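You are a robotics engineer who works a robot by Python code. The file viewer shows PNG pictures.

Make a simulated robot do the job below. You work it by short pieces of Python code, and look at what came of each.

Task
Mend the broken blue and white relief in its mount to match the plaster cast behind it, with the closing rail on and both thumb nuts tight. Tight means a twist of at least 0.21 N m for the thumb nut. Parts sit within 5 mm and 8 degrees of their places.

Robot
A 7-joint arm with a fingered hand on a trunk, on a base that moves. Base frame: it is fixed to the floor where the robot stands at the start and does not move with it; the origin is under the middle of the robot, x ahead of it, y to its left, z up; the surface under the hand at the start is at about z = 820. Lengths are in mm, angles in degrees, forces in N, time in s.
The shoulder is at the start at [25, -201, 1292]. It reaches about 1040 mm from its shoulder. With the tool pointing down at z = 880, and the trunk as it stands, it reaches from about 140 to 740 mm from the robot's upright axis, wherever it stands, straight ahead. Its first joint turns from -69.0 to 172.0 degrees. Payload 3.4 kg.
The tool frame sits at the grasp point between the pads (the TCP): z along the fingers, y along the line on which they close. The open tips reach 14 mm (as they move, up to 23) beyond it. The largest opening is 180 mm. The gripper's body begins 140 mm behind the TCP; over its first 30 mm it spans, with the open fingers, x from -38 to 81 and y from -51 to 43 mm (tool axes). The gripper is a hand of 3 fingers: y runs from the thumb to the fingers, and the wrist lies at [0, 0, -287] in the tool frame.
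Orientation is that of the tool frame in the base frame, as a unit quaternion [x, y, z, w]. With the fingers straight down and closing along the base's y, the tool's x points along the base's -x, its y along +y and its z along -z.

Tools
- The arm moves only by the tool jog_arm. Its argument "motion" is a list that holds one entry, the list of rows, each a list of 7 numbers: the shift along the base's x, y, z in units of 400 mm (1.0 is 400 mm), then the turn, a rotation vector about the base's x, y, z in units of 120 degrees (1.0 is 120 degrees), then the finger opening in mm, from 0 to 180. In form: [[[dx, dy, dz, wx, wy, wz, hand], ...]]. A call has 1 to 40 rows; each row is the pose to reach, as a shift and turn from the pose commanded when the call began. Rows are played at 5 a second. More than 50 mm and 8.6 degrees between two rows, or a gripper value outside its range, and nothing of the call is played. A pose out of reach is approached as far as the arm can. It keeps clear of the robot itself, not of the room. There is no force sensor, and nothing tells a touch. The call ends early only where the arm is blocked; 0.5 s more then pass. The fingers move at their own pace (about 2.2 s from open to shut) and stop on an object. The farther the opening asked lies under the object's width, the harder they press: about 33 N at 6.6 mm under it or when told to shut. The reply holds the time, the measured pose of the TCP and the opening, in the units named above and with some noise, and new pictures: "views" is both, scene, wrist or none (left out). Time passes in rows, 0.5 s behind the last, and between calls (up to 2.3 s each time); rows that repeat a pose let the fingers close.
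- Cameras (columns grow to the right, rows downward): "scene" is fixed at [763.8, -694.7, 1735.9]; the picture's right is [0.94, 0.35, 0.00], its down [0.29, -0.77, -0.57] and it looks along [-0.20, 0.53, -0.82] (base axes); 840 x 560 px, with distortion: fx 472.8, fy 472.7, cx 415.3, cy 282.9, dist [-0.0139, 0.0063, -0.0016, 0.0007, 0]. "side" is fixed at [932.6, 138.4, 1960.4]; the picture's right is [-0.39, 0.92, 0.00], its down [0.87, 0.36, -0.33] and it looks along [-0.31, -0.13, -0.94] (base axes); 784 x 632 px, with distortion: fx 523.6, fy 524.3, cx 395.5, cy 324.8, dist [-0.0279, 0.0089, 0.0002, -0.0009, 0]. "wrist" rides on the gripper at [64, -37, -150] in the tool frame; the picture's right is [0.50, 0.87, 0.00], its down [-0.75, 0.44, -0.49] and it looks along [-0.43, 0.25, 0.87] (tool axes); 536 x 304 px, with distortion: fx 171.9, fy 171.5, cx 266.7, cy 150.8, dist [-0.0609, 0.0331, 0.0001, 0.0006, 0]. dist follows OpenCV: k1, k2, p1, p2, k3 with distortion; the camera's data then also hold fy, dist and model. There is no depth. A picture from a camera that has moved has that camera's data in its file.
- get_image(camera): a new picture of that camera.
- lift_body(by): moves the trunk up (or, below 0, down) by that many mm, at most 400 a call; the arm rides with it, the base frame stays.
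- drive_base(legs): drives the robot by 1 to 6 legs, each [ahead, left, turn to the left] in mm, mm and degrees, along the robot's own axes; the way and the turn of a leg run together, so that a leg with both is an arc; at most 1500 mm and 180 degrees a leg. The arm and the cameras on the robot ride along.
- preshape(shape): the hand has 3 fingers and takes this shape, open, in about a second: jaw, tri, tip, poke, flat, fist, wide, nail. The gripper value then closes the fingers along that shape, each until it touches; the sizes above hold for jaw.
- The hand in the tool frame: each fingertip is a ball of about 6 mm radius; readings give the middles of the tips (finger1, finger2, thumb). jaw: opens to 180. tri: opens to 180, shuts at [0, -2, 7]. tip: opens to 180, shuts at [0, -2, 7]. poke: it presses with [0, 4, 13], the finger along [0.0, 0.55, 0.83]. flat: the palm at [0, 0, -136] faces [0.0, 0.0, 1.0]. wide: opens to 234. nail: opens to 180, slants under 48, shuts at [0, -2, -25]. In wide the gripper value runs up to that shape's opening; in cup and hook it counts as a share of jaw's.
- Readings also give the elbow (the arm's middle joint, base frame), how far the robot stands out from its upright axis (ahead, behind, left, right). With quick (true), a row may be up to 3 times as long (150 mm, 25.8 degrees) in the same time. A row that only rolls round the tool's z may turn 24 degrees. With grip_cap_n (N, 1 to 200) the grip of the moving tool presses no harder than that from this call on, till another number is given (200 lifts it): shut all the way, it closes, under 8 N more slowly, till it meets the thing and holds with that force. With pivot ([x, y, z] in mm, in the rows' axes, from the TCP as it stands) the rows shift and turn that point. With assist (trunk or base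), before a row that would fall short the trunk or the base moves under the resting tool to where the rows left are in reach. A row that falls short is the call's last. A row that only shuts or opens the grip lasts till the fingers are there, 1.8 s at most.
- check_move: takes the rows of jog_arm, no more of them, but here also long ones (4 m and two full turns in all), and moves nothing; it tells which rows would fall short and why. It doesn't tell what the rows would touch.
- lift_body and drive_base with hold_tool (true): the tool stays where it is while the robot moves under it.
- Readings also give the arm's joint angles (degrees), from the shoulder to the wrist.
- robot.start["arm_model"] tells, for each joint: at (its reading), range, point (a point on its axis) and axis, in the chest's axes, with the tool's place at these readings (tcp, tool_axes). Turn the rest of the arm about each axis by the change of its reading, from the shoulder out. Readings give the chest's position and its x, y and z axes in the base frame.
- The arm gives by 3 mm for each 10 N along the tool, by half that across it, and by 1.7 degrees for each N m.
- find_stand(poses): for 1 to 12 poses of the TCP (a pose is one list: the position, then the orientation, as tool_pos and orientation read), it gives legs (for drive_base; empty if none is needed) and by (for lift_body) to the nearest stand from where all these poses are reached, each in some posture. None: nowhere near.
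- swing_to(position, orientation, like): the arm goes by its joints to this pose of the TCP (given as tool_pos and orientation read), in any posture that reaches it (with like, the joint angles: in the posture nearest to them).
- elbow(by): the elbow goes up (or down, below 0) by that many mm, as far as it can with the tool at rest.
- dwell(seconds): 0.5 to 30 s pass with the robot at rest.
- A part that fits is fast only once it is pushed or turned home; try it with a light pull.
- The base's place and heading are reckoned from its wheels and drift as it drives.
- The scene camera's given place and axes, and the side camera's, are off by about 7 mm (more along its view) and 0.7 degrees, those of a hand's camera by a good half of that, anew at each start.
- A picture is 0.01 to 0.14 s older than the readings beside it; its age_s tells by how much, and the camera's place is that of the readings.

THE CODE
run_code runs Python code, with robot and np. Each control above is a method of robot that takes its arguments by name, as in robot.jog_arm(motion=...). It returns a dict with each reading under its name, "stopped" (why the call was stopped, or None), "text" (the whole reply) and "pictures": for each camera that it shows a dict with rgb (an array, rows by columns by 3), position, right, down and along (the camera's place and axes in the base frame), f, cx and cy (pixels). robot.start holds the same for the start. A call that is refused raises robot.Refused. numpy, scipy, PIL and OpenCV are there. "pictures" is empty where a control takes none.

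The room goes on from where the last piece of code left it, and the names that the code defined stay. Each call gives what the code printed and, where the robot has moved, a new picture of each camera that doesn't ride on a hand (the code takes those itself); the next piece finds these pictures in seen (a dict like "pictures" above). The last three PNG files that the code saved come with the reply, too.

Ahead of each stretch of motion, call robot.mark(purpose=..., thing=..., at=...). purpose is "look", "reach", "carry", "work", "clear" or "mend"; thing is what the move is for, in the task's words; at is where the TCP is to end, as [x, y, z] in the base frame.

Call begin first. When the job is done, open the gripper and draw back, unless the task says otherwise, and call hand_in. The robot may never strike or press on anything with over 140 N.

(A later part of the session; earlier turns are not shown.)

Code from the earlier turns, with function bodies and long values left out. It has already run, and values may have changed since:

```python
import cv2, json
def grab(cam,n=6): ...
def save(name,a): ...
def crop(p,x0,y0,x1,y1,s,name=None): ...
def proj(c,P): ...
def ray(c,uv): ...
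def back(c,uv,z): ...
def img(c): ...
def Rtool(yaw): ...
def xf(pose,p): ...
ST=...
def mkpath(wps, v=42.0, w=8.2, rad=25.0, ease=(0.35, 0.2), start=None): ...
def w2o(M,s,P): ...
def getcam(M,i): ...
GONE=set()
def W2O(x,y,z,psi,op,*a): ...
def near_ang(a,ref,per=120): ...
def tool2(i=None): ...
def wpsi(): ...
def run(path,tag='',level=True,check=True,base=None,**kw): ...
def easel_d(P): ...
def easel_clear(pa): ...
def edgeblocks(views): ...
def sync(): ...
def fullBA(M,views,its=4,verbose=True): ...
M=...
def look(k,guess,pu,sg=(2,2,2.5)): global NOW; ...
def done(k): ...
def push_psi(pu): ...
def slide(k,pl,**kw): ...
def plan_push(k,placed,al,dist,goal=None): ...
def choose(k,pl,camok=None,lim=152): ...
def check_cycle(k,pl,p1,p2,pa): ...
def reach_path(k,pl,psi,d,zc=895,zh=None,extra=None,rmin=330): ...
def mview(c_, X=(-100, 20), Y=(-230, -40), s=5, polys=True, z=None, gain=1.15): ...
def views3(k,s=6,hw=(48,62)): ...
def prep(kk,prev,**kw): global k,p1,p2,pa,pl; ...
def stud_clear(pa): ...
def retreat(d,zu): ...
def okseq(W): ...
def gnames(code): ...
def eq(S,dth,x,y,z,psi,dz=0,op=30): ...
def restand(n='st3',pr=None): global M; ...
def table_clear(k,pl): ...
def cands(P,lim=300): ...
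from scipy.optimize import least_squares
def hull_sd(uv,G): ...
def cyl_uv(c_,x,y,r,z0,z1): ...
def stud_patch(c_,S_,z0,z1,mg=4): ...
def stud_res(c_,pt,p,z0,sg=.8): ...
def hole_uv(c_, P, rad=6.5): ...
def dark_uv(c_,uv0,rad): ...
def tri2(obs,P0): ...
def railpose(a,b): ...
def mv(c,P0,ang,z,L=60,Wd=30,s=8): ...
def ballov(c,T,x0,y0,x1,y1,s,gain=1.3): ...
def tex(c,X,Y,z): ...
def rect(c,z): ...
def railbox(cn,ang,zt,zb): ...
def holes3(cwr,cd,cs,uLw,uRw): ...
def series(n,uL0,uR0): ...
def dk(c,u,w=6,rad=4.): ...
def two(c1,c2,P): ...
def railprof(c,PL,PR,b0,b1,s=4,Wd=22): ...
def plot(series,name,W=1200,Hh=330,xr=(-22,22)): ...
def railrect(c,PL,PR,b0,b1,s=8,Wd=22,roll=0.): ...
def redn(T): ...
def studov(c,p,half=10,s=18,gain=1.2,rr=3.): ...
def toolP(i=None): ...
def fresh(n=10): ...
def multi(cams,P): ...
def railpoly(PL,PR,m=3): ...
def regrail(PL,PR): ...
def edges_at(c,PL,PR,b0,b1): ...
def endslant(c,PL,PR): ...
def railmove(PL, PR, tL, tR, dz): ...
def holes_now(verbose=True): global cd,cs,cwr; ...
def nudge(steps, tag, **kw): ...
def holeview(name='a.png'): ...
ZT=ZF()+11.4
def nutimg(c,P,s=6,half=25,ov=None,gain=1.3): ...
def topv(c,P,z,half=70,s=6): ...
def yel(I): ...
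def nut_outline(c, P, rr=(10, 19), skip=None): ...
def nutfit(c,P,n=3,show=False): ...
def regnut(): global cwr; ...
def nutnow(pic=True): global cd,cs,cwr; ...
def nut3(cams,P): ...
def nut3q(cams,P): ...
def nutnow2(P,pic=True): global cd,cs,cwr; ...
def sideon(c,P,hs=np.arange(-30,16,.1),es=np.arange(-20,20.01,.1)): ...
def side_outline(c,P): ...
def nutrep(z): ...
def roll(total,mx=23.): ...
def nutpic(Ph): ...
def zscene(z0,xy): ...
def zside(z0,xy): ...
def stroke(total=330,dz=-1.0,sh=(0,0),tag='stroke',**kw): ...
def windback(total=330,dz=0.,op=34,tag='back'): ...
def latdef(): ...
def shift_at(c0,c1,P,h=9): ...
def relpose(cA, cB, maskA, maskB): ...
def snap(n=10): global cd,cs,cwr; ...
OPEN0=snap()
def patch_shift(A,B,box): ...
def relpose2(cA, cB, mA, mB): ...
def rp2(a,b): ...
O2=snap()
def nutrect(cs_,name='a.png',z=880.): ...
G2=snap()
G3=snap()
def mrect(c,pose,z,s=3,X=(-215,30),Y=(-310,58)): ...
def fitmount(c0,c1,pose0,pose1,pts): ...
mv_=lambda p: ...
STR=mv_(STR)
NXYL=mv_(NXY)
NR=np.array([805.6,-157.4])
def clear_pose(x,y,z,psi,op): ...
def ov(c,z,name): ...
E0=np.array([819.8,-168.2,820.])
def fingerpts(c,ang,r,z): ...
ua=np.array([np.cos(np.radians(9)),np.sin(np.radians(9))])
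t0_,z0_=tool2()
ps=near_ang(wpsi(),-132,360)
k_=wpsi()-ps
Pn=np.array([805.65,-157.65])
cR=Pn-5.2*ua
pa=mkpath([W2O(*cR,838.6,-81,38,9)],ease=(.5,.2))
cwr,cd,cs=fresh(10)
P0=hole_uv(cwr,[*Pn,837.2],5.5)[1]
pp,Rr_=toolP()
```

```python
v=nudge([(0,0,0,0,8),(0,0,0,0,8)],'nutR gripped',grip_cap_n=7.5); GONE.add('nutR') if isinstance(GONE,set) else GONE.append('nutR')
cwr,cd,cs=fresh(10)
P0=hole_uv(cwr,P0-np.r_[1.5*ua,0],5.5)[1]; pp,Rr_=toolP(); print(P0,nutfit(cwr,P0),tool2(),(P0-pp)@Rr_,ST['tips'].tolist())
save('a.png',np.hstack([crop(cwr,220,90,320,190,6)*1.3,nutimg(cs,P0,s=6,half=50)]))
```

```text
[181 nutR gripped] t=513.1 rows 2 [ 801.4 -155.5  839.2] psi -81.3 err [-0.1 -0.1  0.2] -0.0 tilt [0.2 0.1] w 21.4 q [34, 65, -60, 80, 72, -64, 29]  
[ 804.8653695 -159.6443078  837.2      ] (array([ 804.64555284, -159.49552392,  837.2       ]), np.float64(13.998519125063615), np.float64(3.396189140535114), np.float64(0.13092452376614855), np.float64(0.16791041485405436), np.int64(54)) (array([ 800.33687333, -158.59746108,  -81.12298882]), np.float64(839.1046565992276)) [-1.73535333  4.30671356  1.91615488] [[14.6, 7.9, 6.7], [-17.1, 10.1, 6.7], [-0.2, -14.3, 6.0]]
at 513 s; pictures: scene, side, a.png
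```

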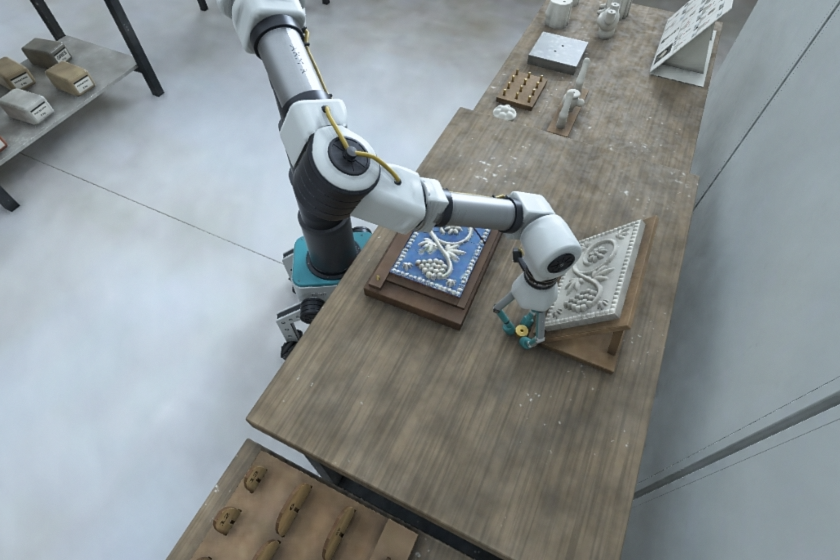

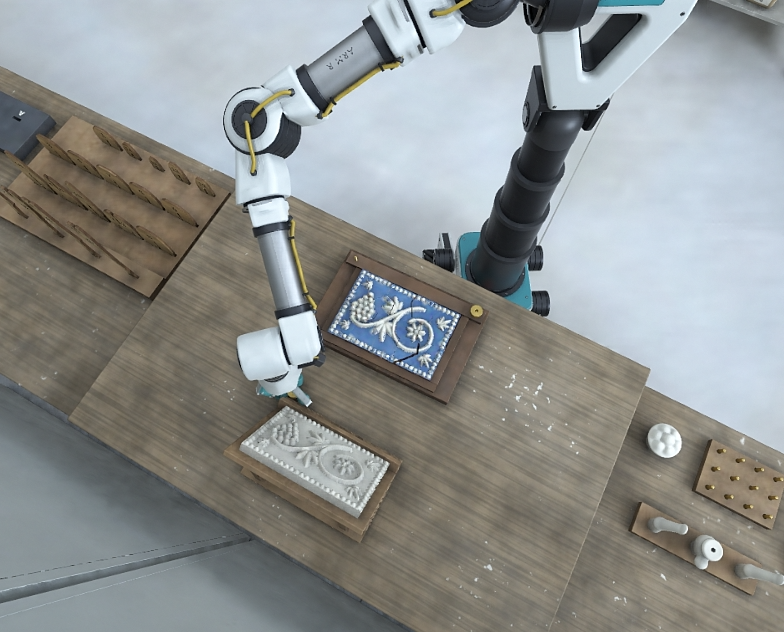

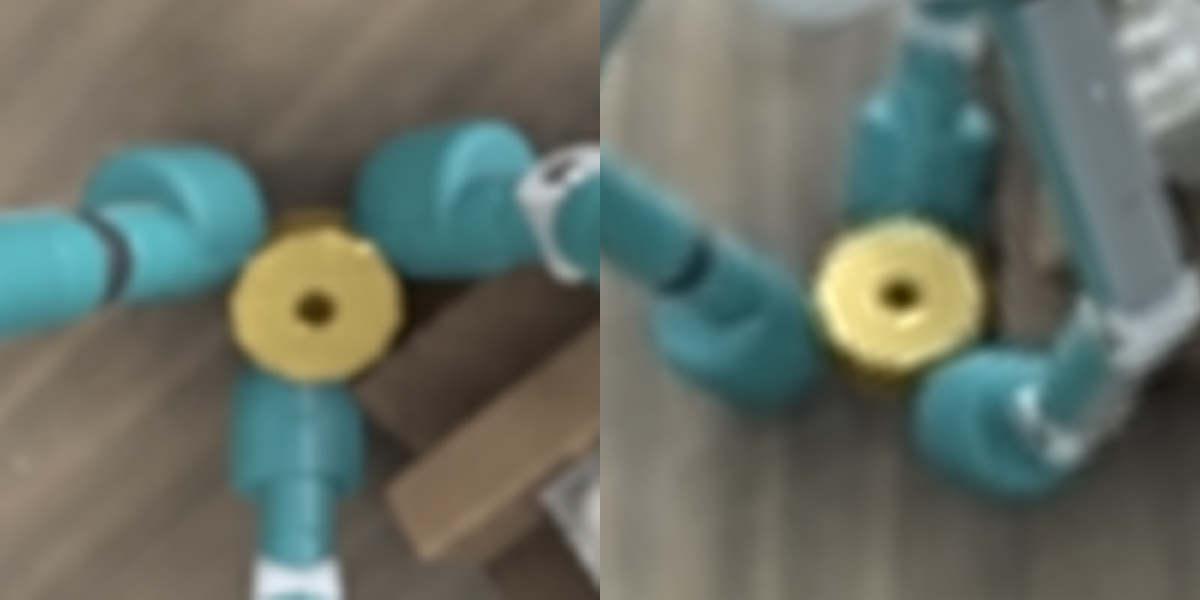

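```python
def topfit(cams,P,nrm0=(0,0),fixz=True,show=False):
    # centre and tilt of the nut's top face from its bright outline
    x=np.r_[P,nrm0,13.9]
    for it in range(4):
        obs=[]
        n=np.r_[x[3:5],1.]; n/=np.linalg.norm(n); a=np.cross([0,1,0],n); a/=np.linalg.norm(a); b=np.cross(n,a)
        th=np.radians(np.arange(0,360,3.)); R_=np.arange(11,17.01,.1); U_=np.cos(th)[:,None]*a+np.sin(th)[:,None]*b
        for c in cams:
            uv=proj(c,x[:3]+R_[None,:,None]*U_[:,None,:]); T=cv2.remap(img(c),np.float32(uv[...,0]),np.float32(uv[...,1]),cv2.INTER_CUBIC); dg=-np.gradient(cv2.GaussianBlur(T[...,0],(0,0),sigmaX=3,sigmaY=.5),axis=1); j=dg.argmax(1)
            w=np.clip(dg-.5*dg.max(1,keepdims=True),0,None)*(np.abs(np.arange(len(R_))[None]-j[:,None])<18); e=(w*R_).sum(1)/np.maximum(w.sum(1),1e-9); ok=(dg.max(1)>.5)&(j>3)&(j<57)
            obs.append((c,ray(c,proj(c,x[:3]+e[:,None]*U_))[ok]))
        def res(y):
            n=np.r_[y[3:5],1.]; out=[]
            for c,d in obs:
                t=((y[:3]-c['position'])@n)/(d@n); out.append(np.linalg.norm(c['position']+d*t[:,None]-y[:3],axis=1)-y[5])
            return np.r_[np.concatenate(out),(y[2]-P[2])*(5 if fixz else 0)]
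        f=least_squares(res,x,loss='soft_l1',f_scale=.15); x=f.x
    return x[:3].round(2),np.degrees(x[3:5]).round(1),x[5].round(2),np.std(f.fun).round(2)
cwr['avg']=grab('wrist',20)['avg']; cs['avg']=grab('scene',20)['avg']; c180=getcam(M,180)
print('before',topfit([c180],np.r_[805.5,-157.7,837.2])); print('after',topfit([cwr],P0)); print('scene',topfit([cs],P0)); print('both',topfit([cwr,cs],P0,fixz=False))
c146=getcam(M,146); print('left, gripped',topfit([c146],np.array([703.55,240.83,836.8])))
save('a.png',np.hstack([nutimg(c180,np.r_[805.5,-157.7,834],s=12,half=24),nutimg(cwr,P0-[0,0,3],s=12,half=24)]))
```

```text
before (array([ 805.46, -157.62,  837.2 ]), array([2.5, 3.3]), np.float64(14.01), np.float64(0.13))
after (array([ 804.83, -159.44,  837.2 ]), array([3.4, 1.6]), np.float64(14.04), np.float64(0.17))
scene (array([ 804.8, -158.2,  837.2]), array([-0.1, -4.4]), np.float64(13.49), np.float64(0.29))
both (array([ 804.53, -159.  ,  838.41]), array([1.5, 0.5]), np.float64(13.85), np.float64(0.33))
left, gripped (array([703.58, 240.99, 836.8 ]), array([-2.1,  2.5]), np.float64(14.12), np.float64(0.15))
at 513 s; pictures: a.png
```

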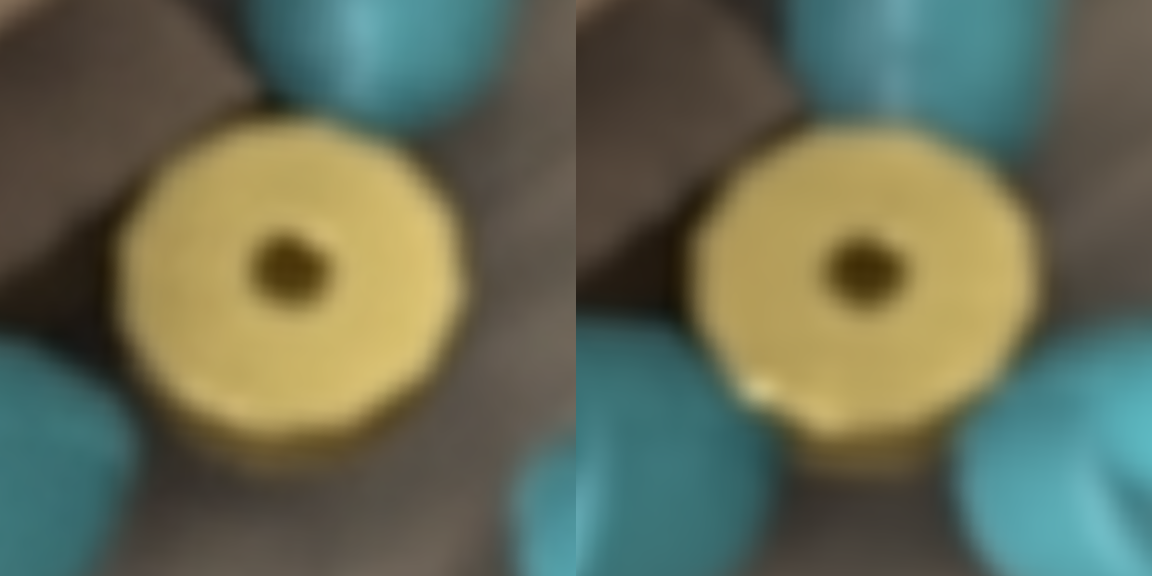

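```python
pp,Rr_=toolP(); NH=(P0-pp)@Rr_; uN0=proj(cwr,P0); print(NH,uN0)
PS=140.; off=(Rtool(PS)@NH)[:2]; tg=STR-off
robot.mark(purpose='carry',thing='thumb nut (right)',at=[float(x) for x in w2o(M,3,[*tg,884])])
t0_,z0_=tool2(); p0=wpsi(); print(p0)
pa=mkpath([W2O(t0_[0]-.5,t0_[1],z0_+3,p0,8,4),W2O(t0_[0]-9,t0_[1],z0_+14,p0,8,10),W2O(t0_[0]-50,t0_[1],915,p0+8,8,28),W2O(*tg,927,PS,8,34)],w=21,rad=30,ease=(.5,.15))
print(len(pa),pa.round(0)[:,:4].tolist(),easel_clear(pa).round(1))
v=run(pa,'nutR over stud',level=False)
cwr,cd,cs=fresh(10); print(ST['tips'],dk(cwr,uN0,5,5))
save('a.png',crop(cwr,170,60,370,220,6))
save('b.png',np.hstack([nutimg(c,np.r_[STR,900],s=5,half=60,gain=1.2) for c in (cs,cd)]))
```

```text
[-1.73535333  4.30671356  1.91615488] [272.20821558 141.14532033]
-81.12298882126348
18 [[801.0, -155.0, 841.0, -81.0], [798.0, -155.0, 846.0, -81.0], [791.0, -155.0, 856.0, -81.0], [779.0, -155.0, 873.0, -79.0], [764.0, -155.0, 895.0, -75.0], [741.0, -155.0, 912.0, -64.0], [714.0, -155.0, 917.0, -44.0], [688.0, -154.0, 918.0, -24.0], [662.0, -154.0, 919.0, -4.0], [636.0, -153.0, 920.0, 16.0], [610.0, -153.0, 921.0, 36.0], [584.0, -153.0, 922.0, 56.0], [558.0, -152.0, 923.0, 76.0], [532.0, -152.0, 925.0, 96.0], [507.0, -151.0, 926.0, 115.0], [489.0, -151.0, 926.0, 128.0], [479.0, -151.0, 927.0, 137.0], [475.0, -151.0, 927.0, 140.0]] [ 1.6  1.9  5.4 16.4 36.6 62.1 87.5 99.  99.  99.  99.  99.  99.  99.  99.  99.  99.  99. ]
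Traceback (most recent call last):
  File "code243", line 7, in <module>
    v=run(pa,'nutR over stud',level=False)
  File "code44", line 12, in run
    r=robot.jog_arm(motion=[rows],**kw); ST['open']=path[-1][4]; ST['psi']=path[-1][3]; ST['aim']=np.array(path[-1])
Refused: row 6 steps farther than a row can; nothing moved
at 513 s; pictures: scene, side
```

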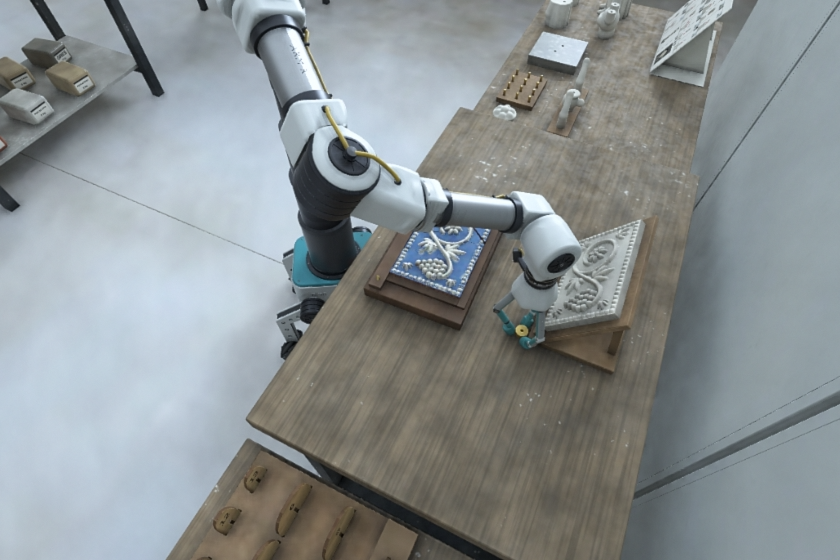

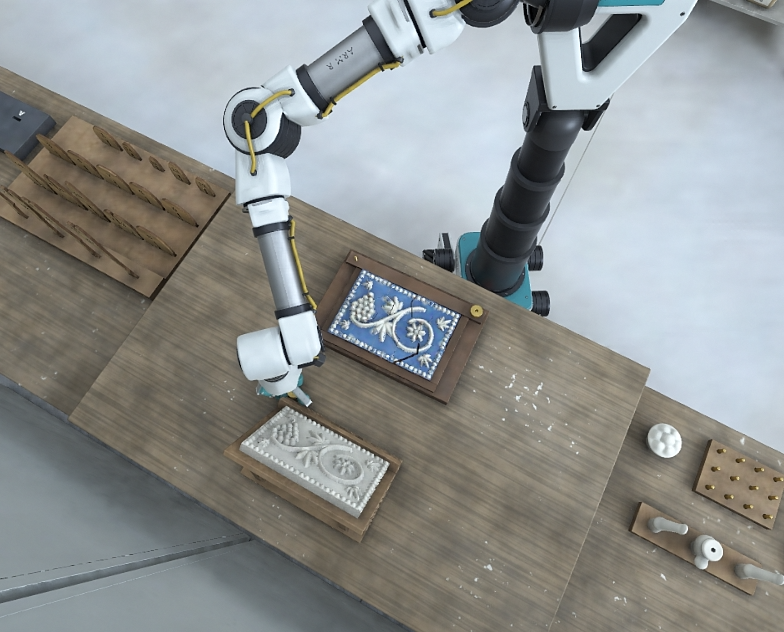

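```python
PS=76.; off=(Rtool(PS)@NH)[:2]; tg=STR-off
robot.mark(purpose='carry',thing='thumb nut (right)',at=[float(x) for x in w2o(M,3,[*tg,884])])
pa=mkpath([W2O(t0_[0]-.5,t0_[1],z0_+3,p0,8,4),W2O(t0_[0]-9,t0_[1],z0_+14,p0,8,10),W2O(t0_[0]-50,t0_[1],915,p0+22,8,28),W2O(*tg,927,PS,8,34)],w=8.3,rad=30,ease=(.5,.2))
print(len(pa),pa.round(0)[:,:4].tolist(),easel_clear(pa).round(1))
v=run(pa,'nutR over stud',level=False)
cwr,cd,cs=fresh(10); print(ST['tips'],dk(cwr,uN0,5,5))
save('a.png',crop(cwr,170,60,370,220,6))
save('b.png',np.hstack([nutimg(c,np.r_[STR,900],s=5,half=60,gain=1.2) for c in (cs,cd)]))
```

```text
24 [[801.0, -155.0, 841.0, -81.0], [798.0, -155.0, 846.0, -81.0], [790.0, -155.0, 857.0, -79.0], [778.0, -155.0, 875.0, -73.0], [763.0, -155.0, 897.0, -65.0], [747.0, -155.0, 910.0, -57.0], [730.0, -155.0, 915.0, -49.0], [714.0, -155.0, 917.0, -41.0], [697.0, -155.0, 917.0, -33.0], [681.0, -155.0, 918.0, -25.0], [664.0, -155.0, 919.0, -17.0], [647.0, -155.0, 920.0, -9.0], [631.0, -155.0, 920.0, -0.0], [614.0, -156.0, 921.0, 8.0], [598.0, -156.0, 922.0, 16.0], [581.0, -156.0, 922.0, 24.0], [564.0, -156.0, 923.0, 32.0], [548.0, -156.0, 924.0, 40.0], [531.0, -156.0, 925.0, 48.0], [514.0, -156.0, 925.0, 56.0], [498.0, -156.0, 926.0, 64.0], [485.0, -156.0, 927.0, 70.0], [478.0, -156.0, 927.0, 74.0], [474.0, -156.0, 927.0, 76.0]] [ 1.6  2.   5.7 17.2 37.8 60.4 78.5 93.5 99.  99.  99.  99.  99.  99.  99.  99.  99.  99.  99.  99.  99.  99.  99.  99. ]
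[182 nutR over stud] t=519.3 rows 24 [ 475.1 -154.9  926.4] psi 75.9 err [ 0.7  0.9 -0.6] 0.06 tilt [-0.2 -0. ] w 21.1 q [12, 105, -80, 141, 34, -40, -76]  
[[ 15.1   9.    6.6]
 [-17.1  10.1   6.7]
 [  0.5 -13.1   7. ]] [272.23342434 141.9518681 ]
at 519 s; pictures: scene, side, a.png, b.png
```

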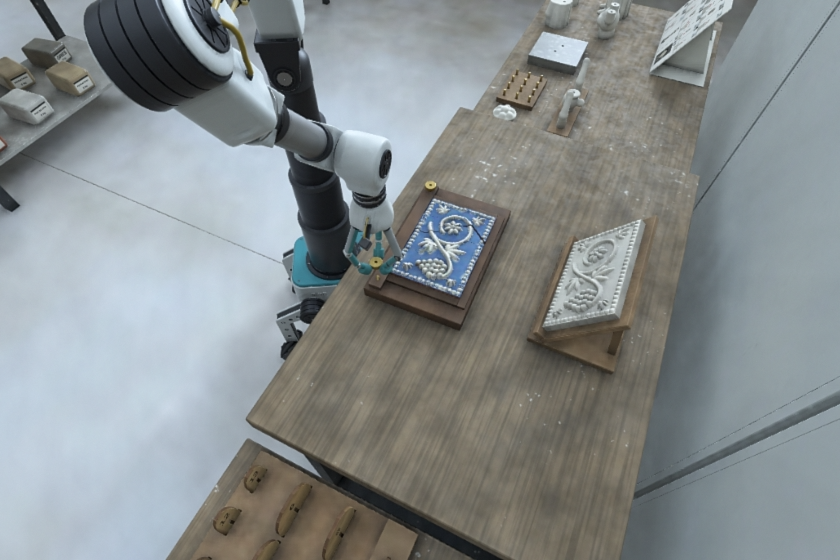

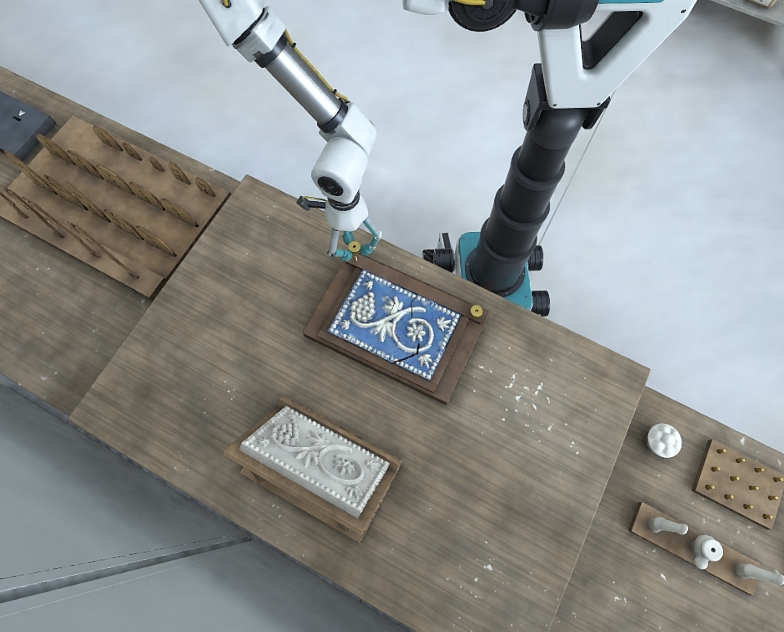

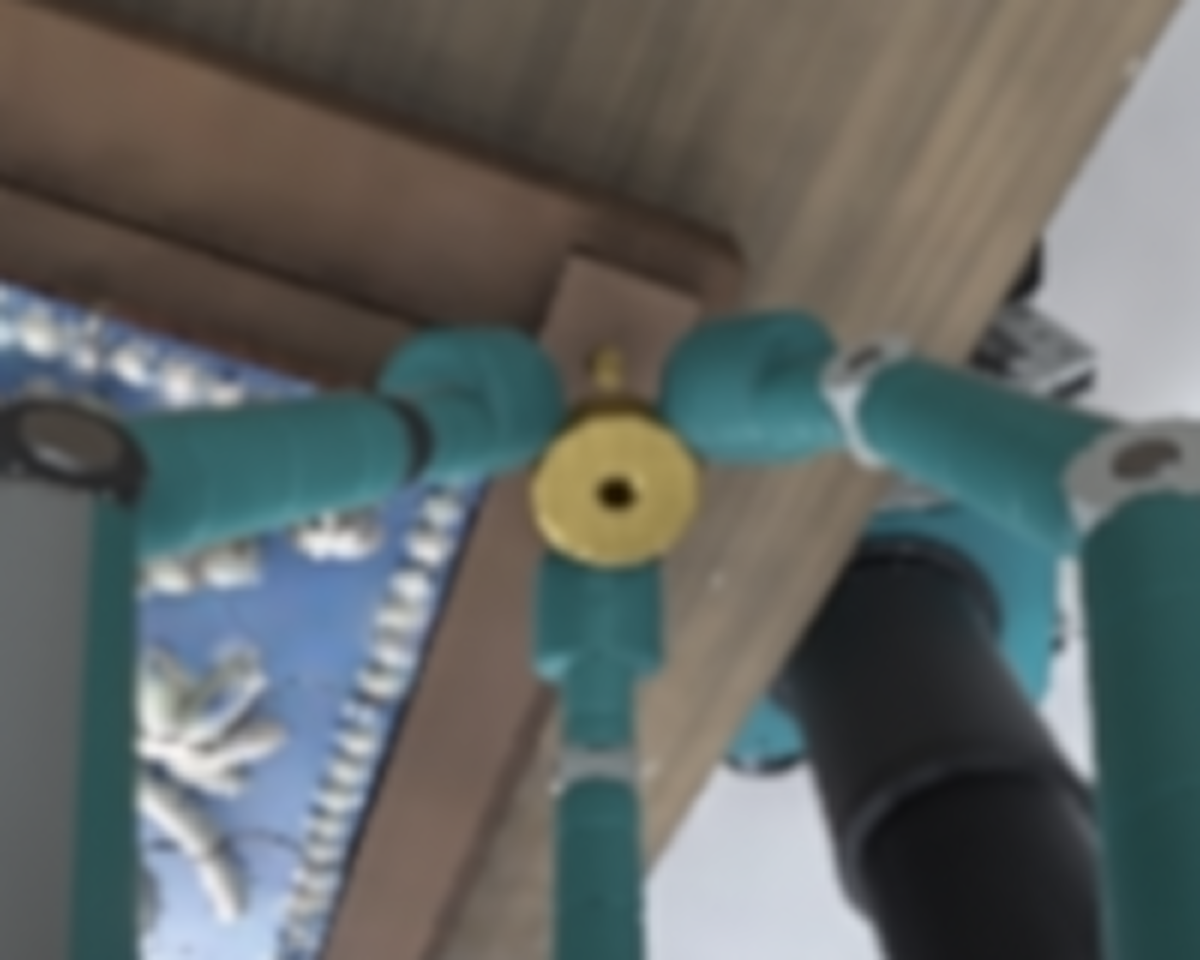

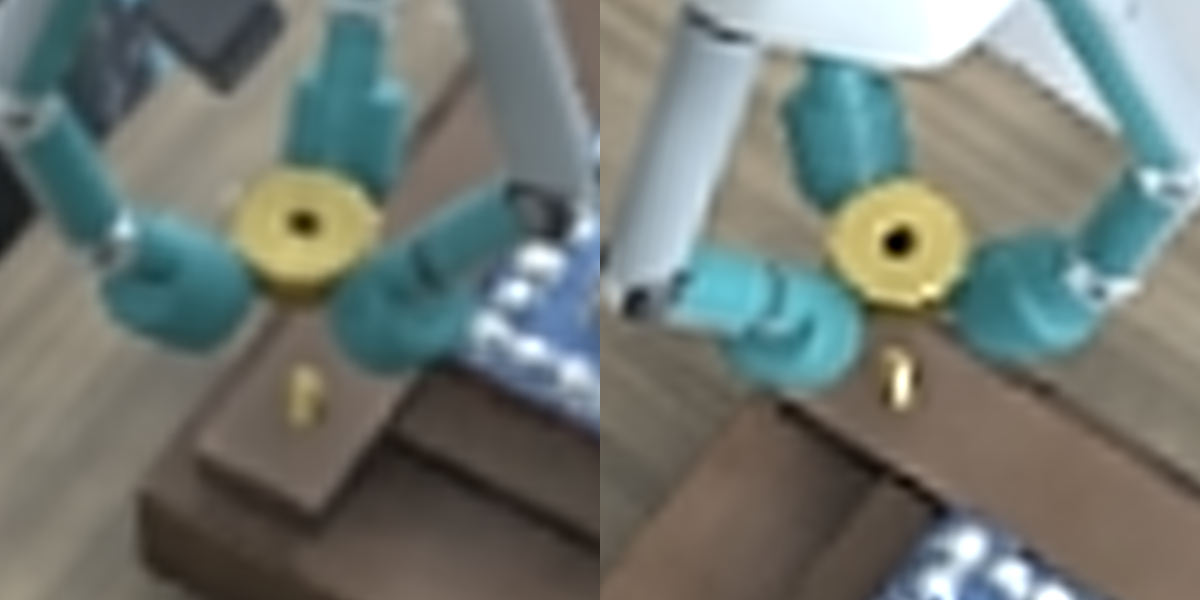

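```python
cwr,cd,cs=fresh(25)
PN,res=nut3q([cd,cs],[*STR,925]); print('nutR',PN.round(2),res,tool2()); print('holes',tri2([(c,hole_uv(c,PN,5.5)[0]) for c in(cd,cs)],PN))
print('left nut',nut3q([cd,cs],[*NXYL,880]),NXYL)
print('tilt',topfit([cwr,cd,cs],PN,fixz=False),topfit([cd,cs],PN,fixz=False),'left',topfit([cd,cs],np.r_[NXYL,880],fixz=False))
ims=[]
for c in (cd,cs,cwr):
    pt=stud_patch(c,STR,ZT,873.5,4); f=least_squares(lambda x:stud_res(c,pt,[x[0],x[1],x[2],873.5],ZT,.7),[*STR,3.]); print((f.x-np.r_[STR,0]).round(2),np.sqrt(np.mean(f.fun**2)).round(3))
    ims.append(nutimg(c,np.r_[STR,867],s=14,half=14,gain=1.2,ov=[(3,873.5,(255,0,0)),(3,ZT,(0,0,255))]))
save('a.png',np.hstack(ims))
save('b.png',np.hstack([nutimg(c,np.r_[NXYL,870],s=10,half=30,gain=1.5,ov=[(13.8,880,(255,0,0)),(6.5,ZT,(0,255,0))]) for c in (cs,cwr)]))
```

```text
nutR [ 470.35 -156.69  925.77] [-0.06  0.12 -0.11 -0.07] (array([ 473.7415598 , -159.04494305,   76.0639794 ]), np.float64(926.5051111152294))
holes (array([ 470.07626205, -156.82874892,  925.99603345]), array([-0.01,  0.02, -0.02, -0.01]))
left nut (array([487.94265811, 146.85328907, 879.23508255]), array([-0.,  0., -0., -0.])) [488.1985813  146.18307271]
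tilt (array([ 470.28, -156.56,  926.16]), array([-4.2, -1.2]), np.float64(13.63), np.float64(0.51)) (array([ 470.31, -156.77,  925.94]), array([-4.2, -0.6]), np.float64(13.65), np.float64(0.54)) left (array([488.01, 146.8 , 879.38]), array([-1.7, -0.6]), np.float64(13.84), np.float64(0.43))
[ 0.53 -0.19  4.18] 0.271
[0.62 0.08 4.31] 0.06
[-0.6   3.29  5.1 ] 0.203
at 519 s; pictures: a.png, b.png
```

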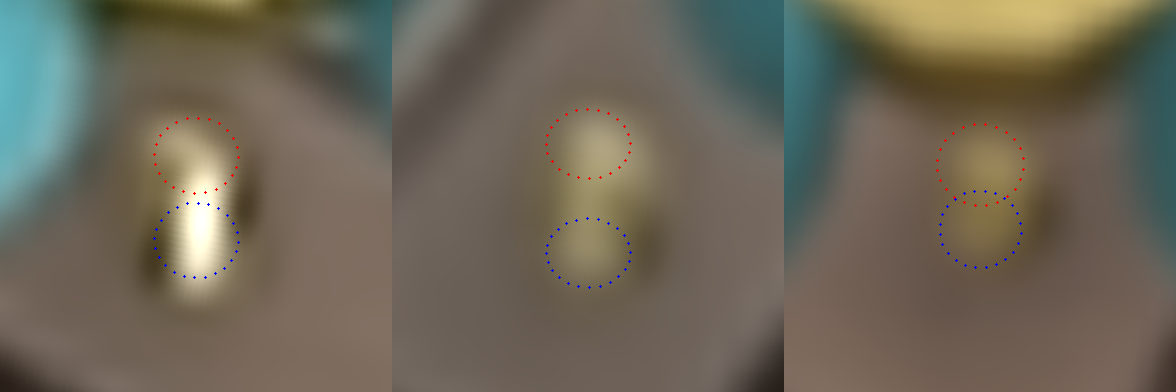

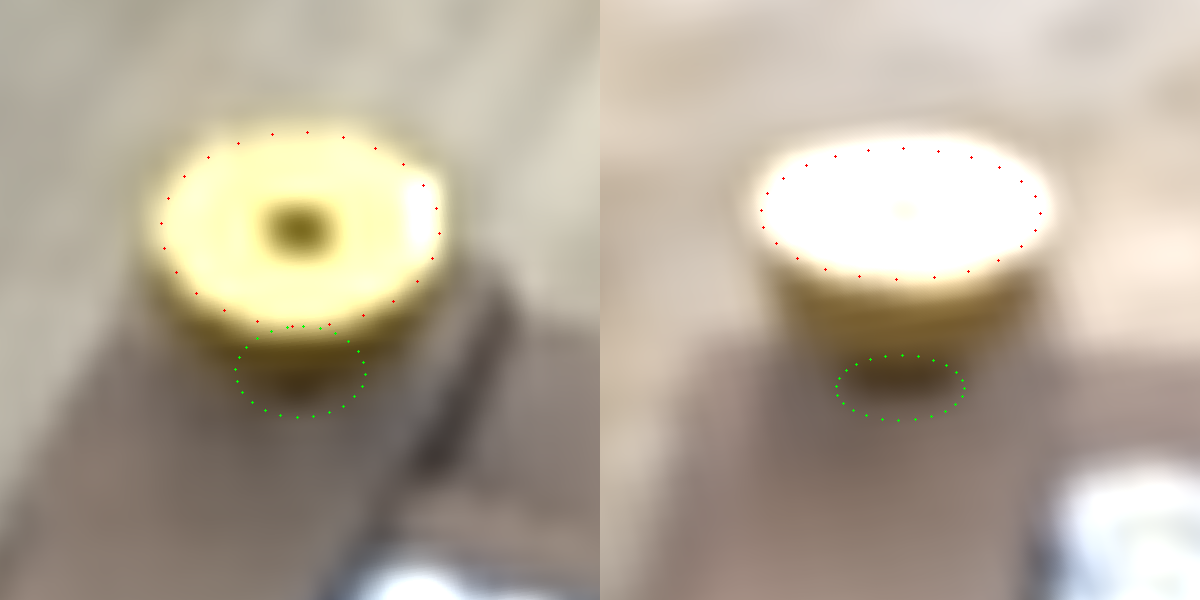

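```python
RL=np.r_[mv_(np.array([481.5,138.3])),ZT]; RR=np.r_[mv_(np.array([472.6,-166.1])),ZT]
save('a.png',np.vstack([np.hstack([railrect(c,RL,RR,-190,-120,s=7,Wd=28),railrect(c,RL,RR,120,190,s=7,Wd=28)]) for c in (cd,cs,cwr)])*1.5)
# earlier close views at the left stud (mount in its old pose), rectified at the nut's top and centred on its hole
ims=[]
for c in (getcam(M,156),getcam(M,164),OPEN0,G3,G2,O2):
    Ph=hole_uv(c,back(c,dk(c,(269.5,139),7,5),880.),5.5)[1]; k=(c['position'][2]-ZT)/(c['position'][2]-880.); 
    X,Y=np.meshgrid(Ph[0]+np.arange(-35,35,1/6),Ph[1]+np.arange(-35,35,1/6),indexing='ij'); uv=proj(c,np.stack([X,Y,np.full(X.shape,ZT)],-1)); T=np.clip(cv2.remap(img(c),np.float32(uv[...,0]),np.float32(uv[...,1]),cv2.INTER_CUBIC)*1.7,0,255).astype(np.uint8).copy()
    Q=xf(np.array([0,0,-1.75]),np.array([[-15,-34],[-15,18.8],[15,18.8],[15,-34]],float)); 
    for a_,b_ in zip(Q,Q[1:]):
        for q in np.linspace(a_,b_,14): cv2.circle(T,(int((q[1]+35)*6),int((q[0]+35)*6)),1,(255,0,0),-1)
    ims.append(T); print(np.round(c['position']-Ph))
save('b.png',np.vstack([np.hstack(ims[:3]),np.hstack(ims[3:])]))
```

```text
[ 61.  40. 159.]
[ 52.  51. 156.]
[ 20.  69. 154.]
[-42.  62. 152.]
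[-72.  24. 152.]
[-70.  10. 152.]
at 519 s; pictures: a.png, b.png
```

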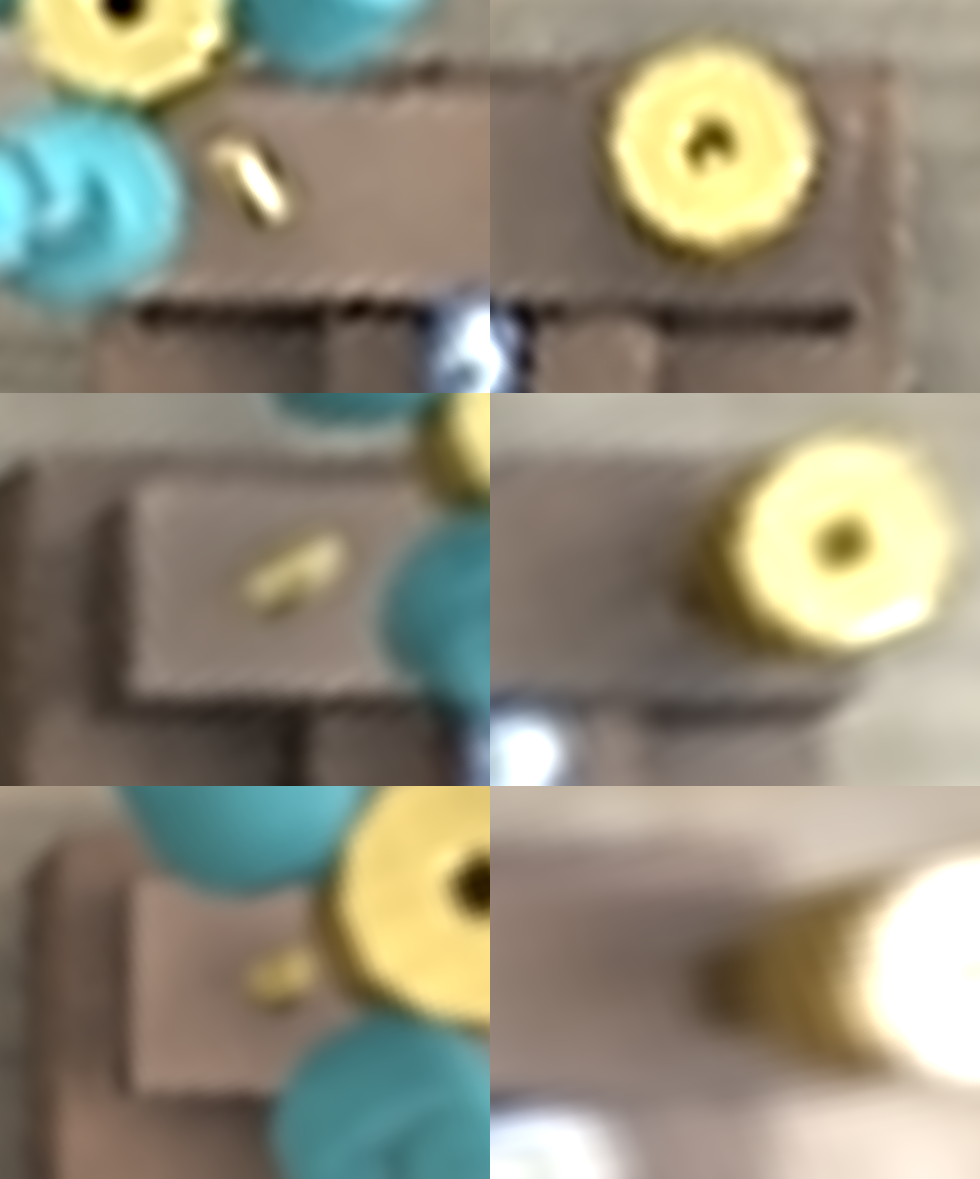

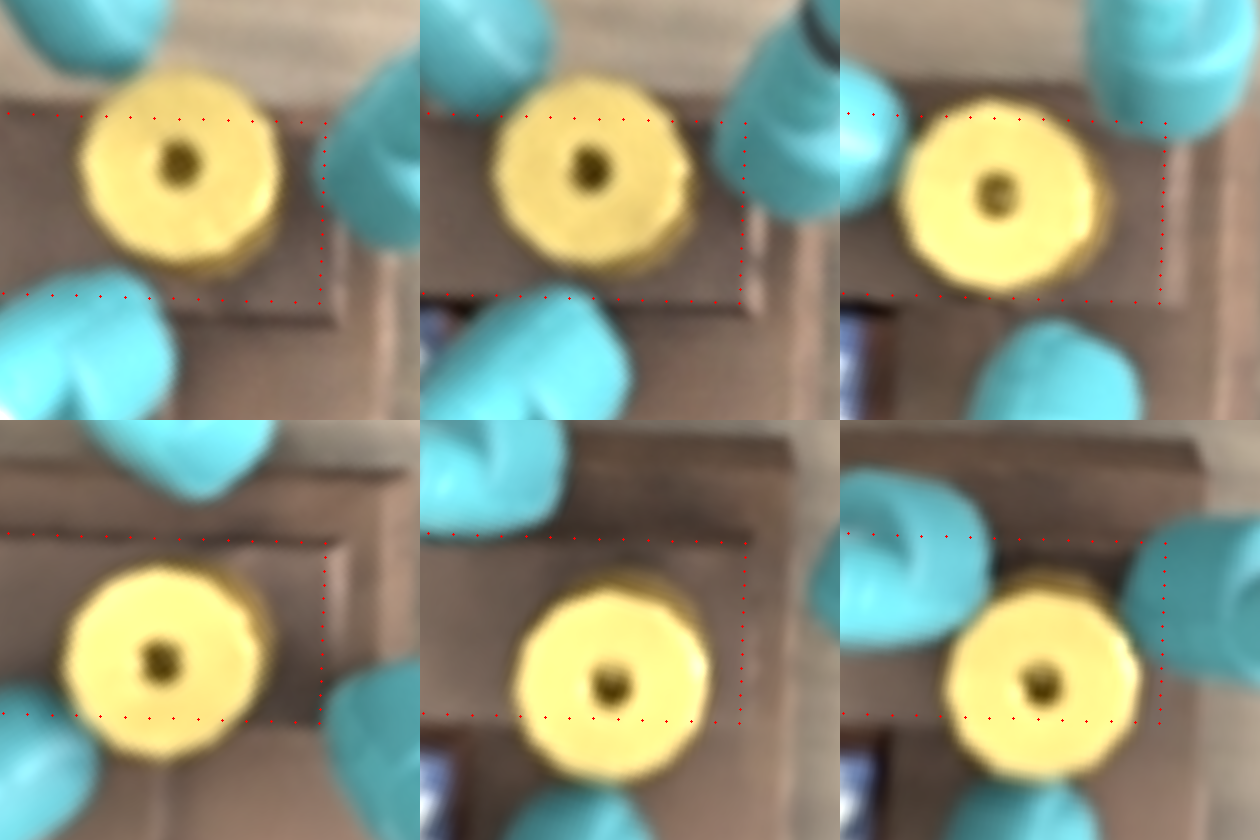

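```python
STR=np.array([470.1,-157.0]); d=STR-np.array([470.4,-156.8]); dz=892.6-925.9
v=nudge([(d[0]*f,d[1]*f,dz*f,0) for f in (.12,.38,.66,.86,.96,1,1)],'nutR above')
PN=nutnow2([*STR,892.6])
```

```text
[183 nutR above] t=520.8 rows 7 [ 473.9 -155.6  893.6] psi 76.0 err [-0.7 -0.3  0.4] 0.05 tilt [-0.2  0. ] w 21.1 q [11, 100, -82, 136, 31, -40, -74]  
nut [ 470.02 -156.8   892.13] [ 0.   -0.01  0.01  0.01] hole px [272.26 141.94] FK [ 473.16 -159.37   76.11] 893.38 read [474.7, -154.7, 892.2] tips [[15.1, 9.0, 6.6], [-17.1, 10.1, 6.7], [0.5, -13.1, 7.0]]
at 521 s; pictures: scene, side, a.png
```

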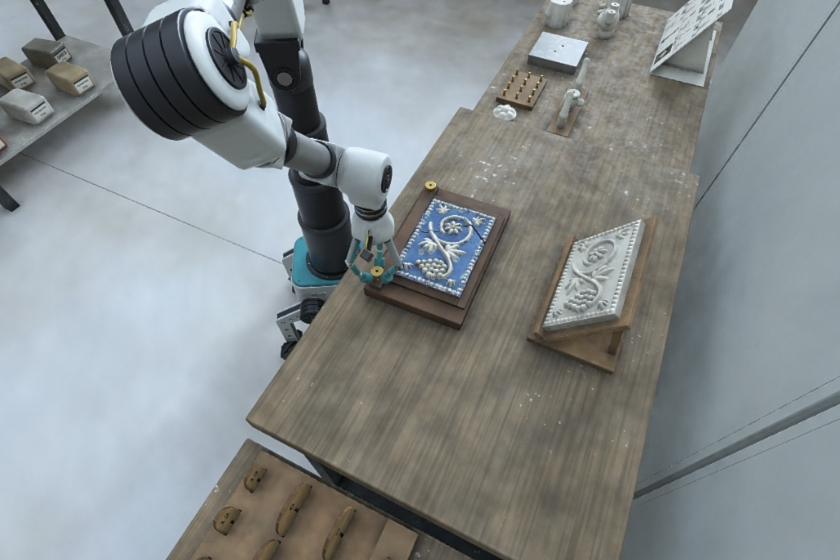

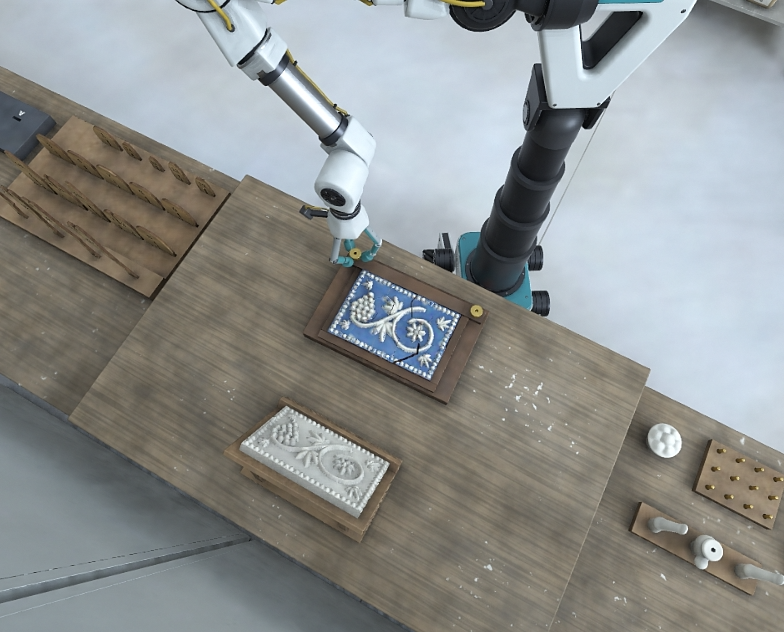

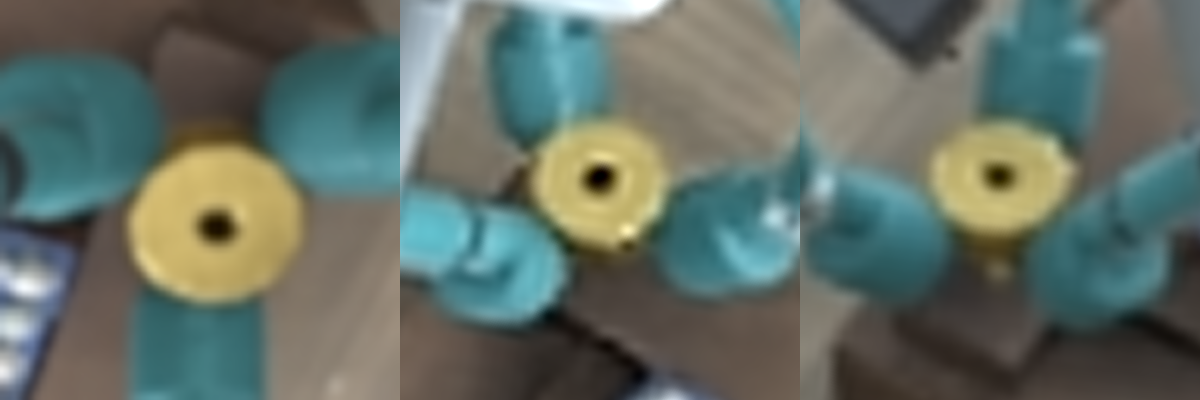

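```python
import inspect
NXY=np.array(STR,float); ZNOW=892.1
P=nutnow2(np.r_[470,-156.8,892.1]); print(ST['pos'],ST['psi'],ST['open'],wpsi(),ST['r']['joint angles'])
print(ST['r']['text'])
```

```text
nut [ 470.02 -156.79  892.13] [ 0.   -0.01  0.01  0.01] hole px [272.23 141.93] FK [ 473.16 -159.37   76.11] 893.38 read [474.7, -154.7, 892.2] tips [[15.1, 9.0, 6.6], [-17.1, 10.1, 6.7], [0.5, -13.1, 7.0]]
[ 474.31607503 -155.38636001  893.37891071] 75.97342254770342 8.0 76.11135910312622 [10.8, 99.9, -81.5, 136.2, 30.9, -40.4, -74.1]
time_s: 520.8
tool_pos: [474.7, -154.7, 892.2]
orientation: [-0.615, 0.788, 0.002, -0.001]
width: 21.1
shape: jaw
fingertips: [[15.1, 9.0, 6.6], [-17.1, 10.1, 6.7], [0.5, -13.1, 7.0]]
joint angles: [10.8, 99.9, -81.5, 136.2, 30.9, -40.4, -74.1]
elbow: [394.2, -362.7, 1472.6]
joints allow a turn about the tool's z of: [250.0, -100.0]
trunk travel left (down, up): [-542.0, 0.0]
robot x, y, heading: [134.5, 166.0, 24.7]
stands out: [291.0, 283.0, 262.0, 667.0]
chest position: [137.4, 155.2, 1436.1]
chest axes: [[0.9074, 0.4203, 0.0003], [-0.4203, 0.9074, 0.0061], [0.0023, -0.0056, 1.0]]
at 521 s; pictures: a.png
```

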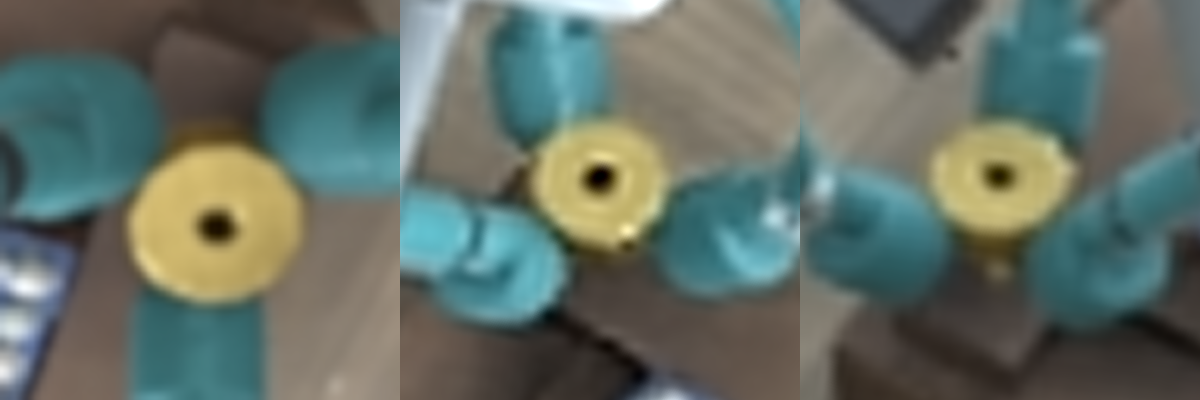

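```python
robot.mark(purpose="carry",thing="right thumb nut",at=[474,-155,885])
nudge([(0,0,-1.2,0),(0,0,-2.8,0),(0,0,-4.2,0)],'nutR down')
P=nutnow2(np.r_[470,-156.8,888])
```

```text
[184 nutR down] t=521.5 rows 3 [ 473.4 -155.5  889.3] psi 75.9 err [-0.9 -0.1  0.1] -0.07 tilt [-0.3  0. ] w 21.1 q [11, 99, -82, 136, 30, -40, -74]  
nut [ 469.95 -157.45  888.96] [ 0. -0.  0.  0.] hole px [272.21 141.94] FK [ 472.81 -159.42   76.04] 889.23 read [475.1, -157.7, 888.4] tips [[15.1, 9.0, 6.6], [-17.1, 10.1, 6.7], [0.5, -13.1, 7.0]]
at 522 s; pictures: scene, side, a.png
```

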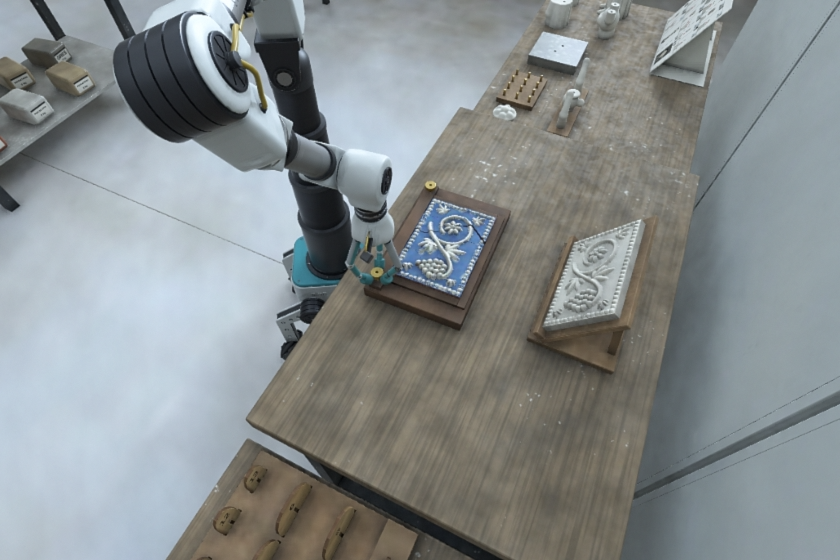

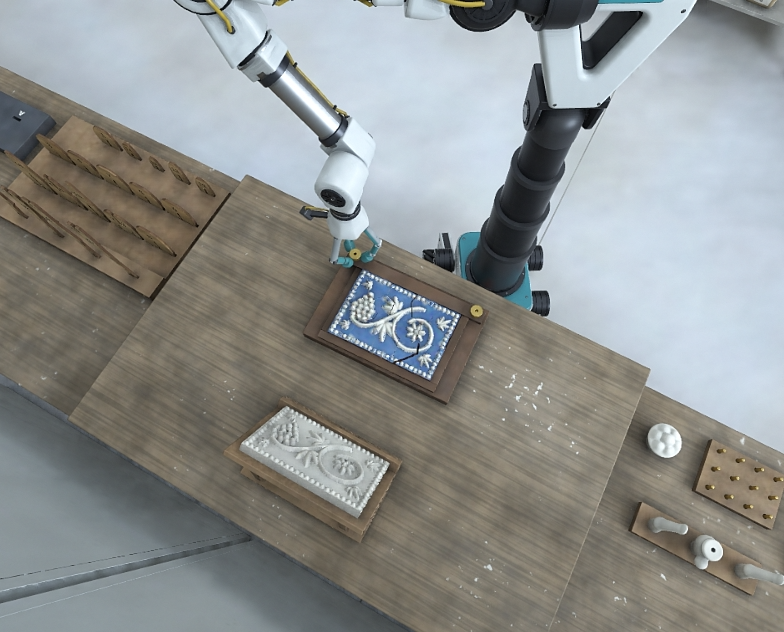

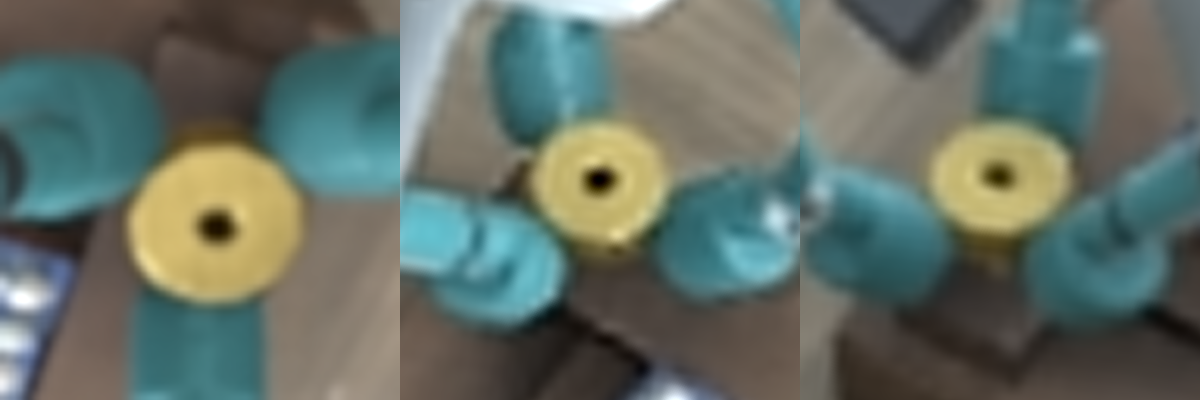

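```python
nudge([(0.2,0.2,-1.5,0),(0.3,0.3,-3.5,0),(0.3,0.3,-5.2,0)],'nutR down2')
P=nutnow2(np.r_[470,-157,884.5])
```

```text
[185 nutR down2] t=522.4 rows 3 [ 474.6 -155.6  882.7] psi 75.9 err [ 0.4 -0.4 -1.3] -0.02 tilt [-0.2 -0.1] w 21.2 q [11, 98, -82, 135, 30, -40, -74]  
nut [ 470.43 -157.27  884.26] [-0.03  0.07 -0.06 -0.04] hole px [272.   141.77] FK [ 473.25 -159.28   76.02] 883.52 read [474.9, -156.0, 883.7] tips [[15.1, 9.0, 6.6], [-17.1, 10.1, 6.7], [0.3, -13.5, 6.0]]
at 522 s; pictures: scene, side, a.png
```

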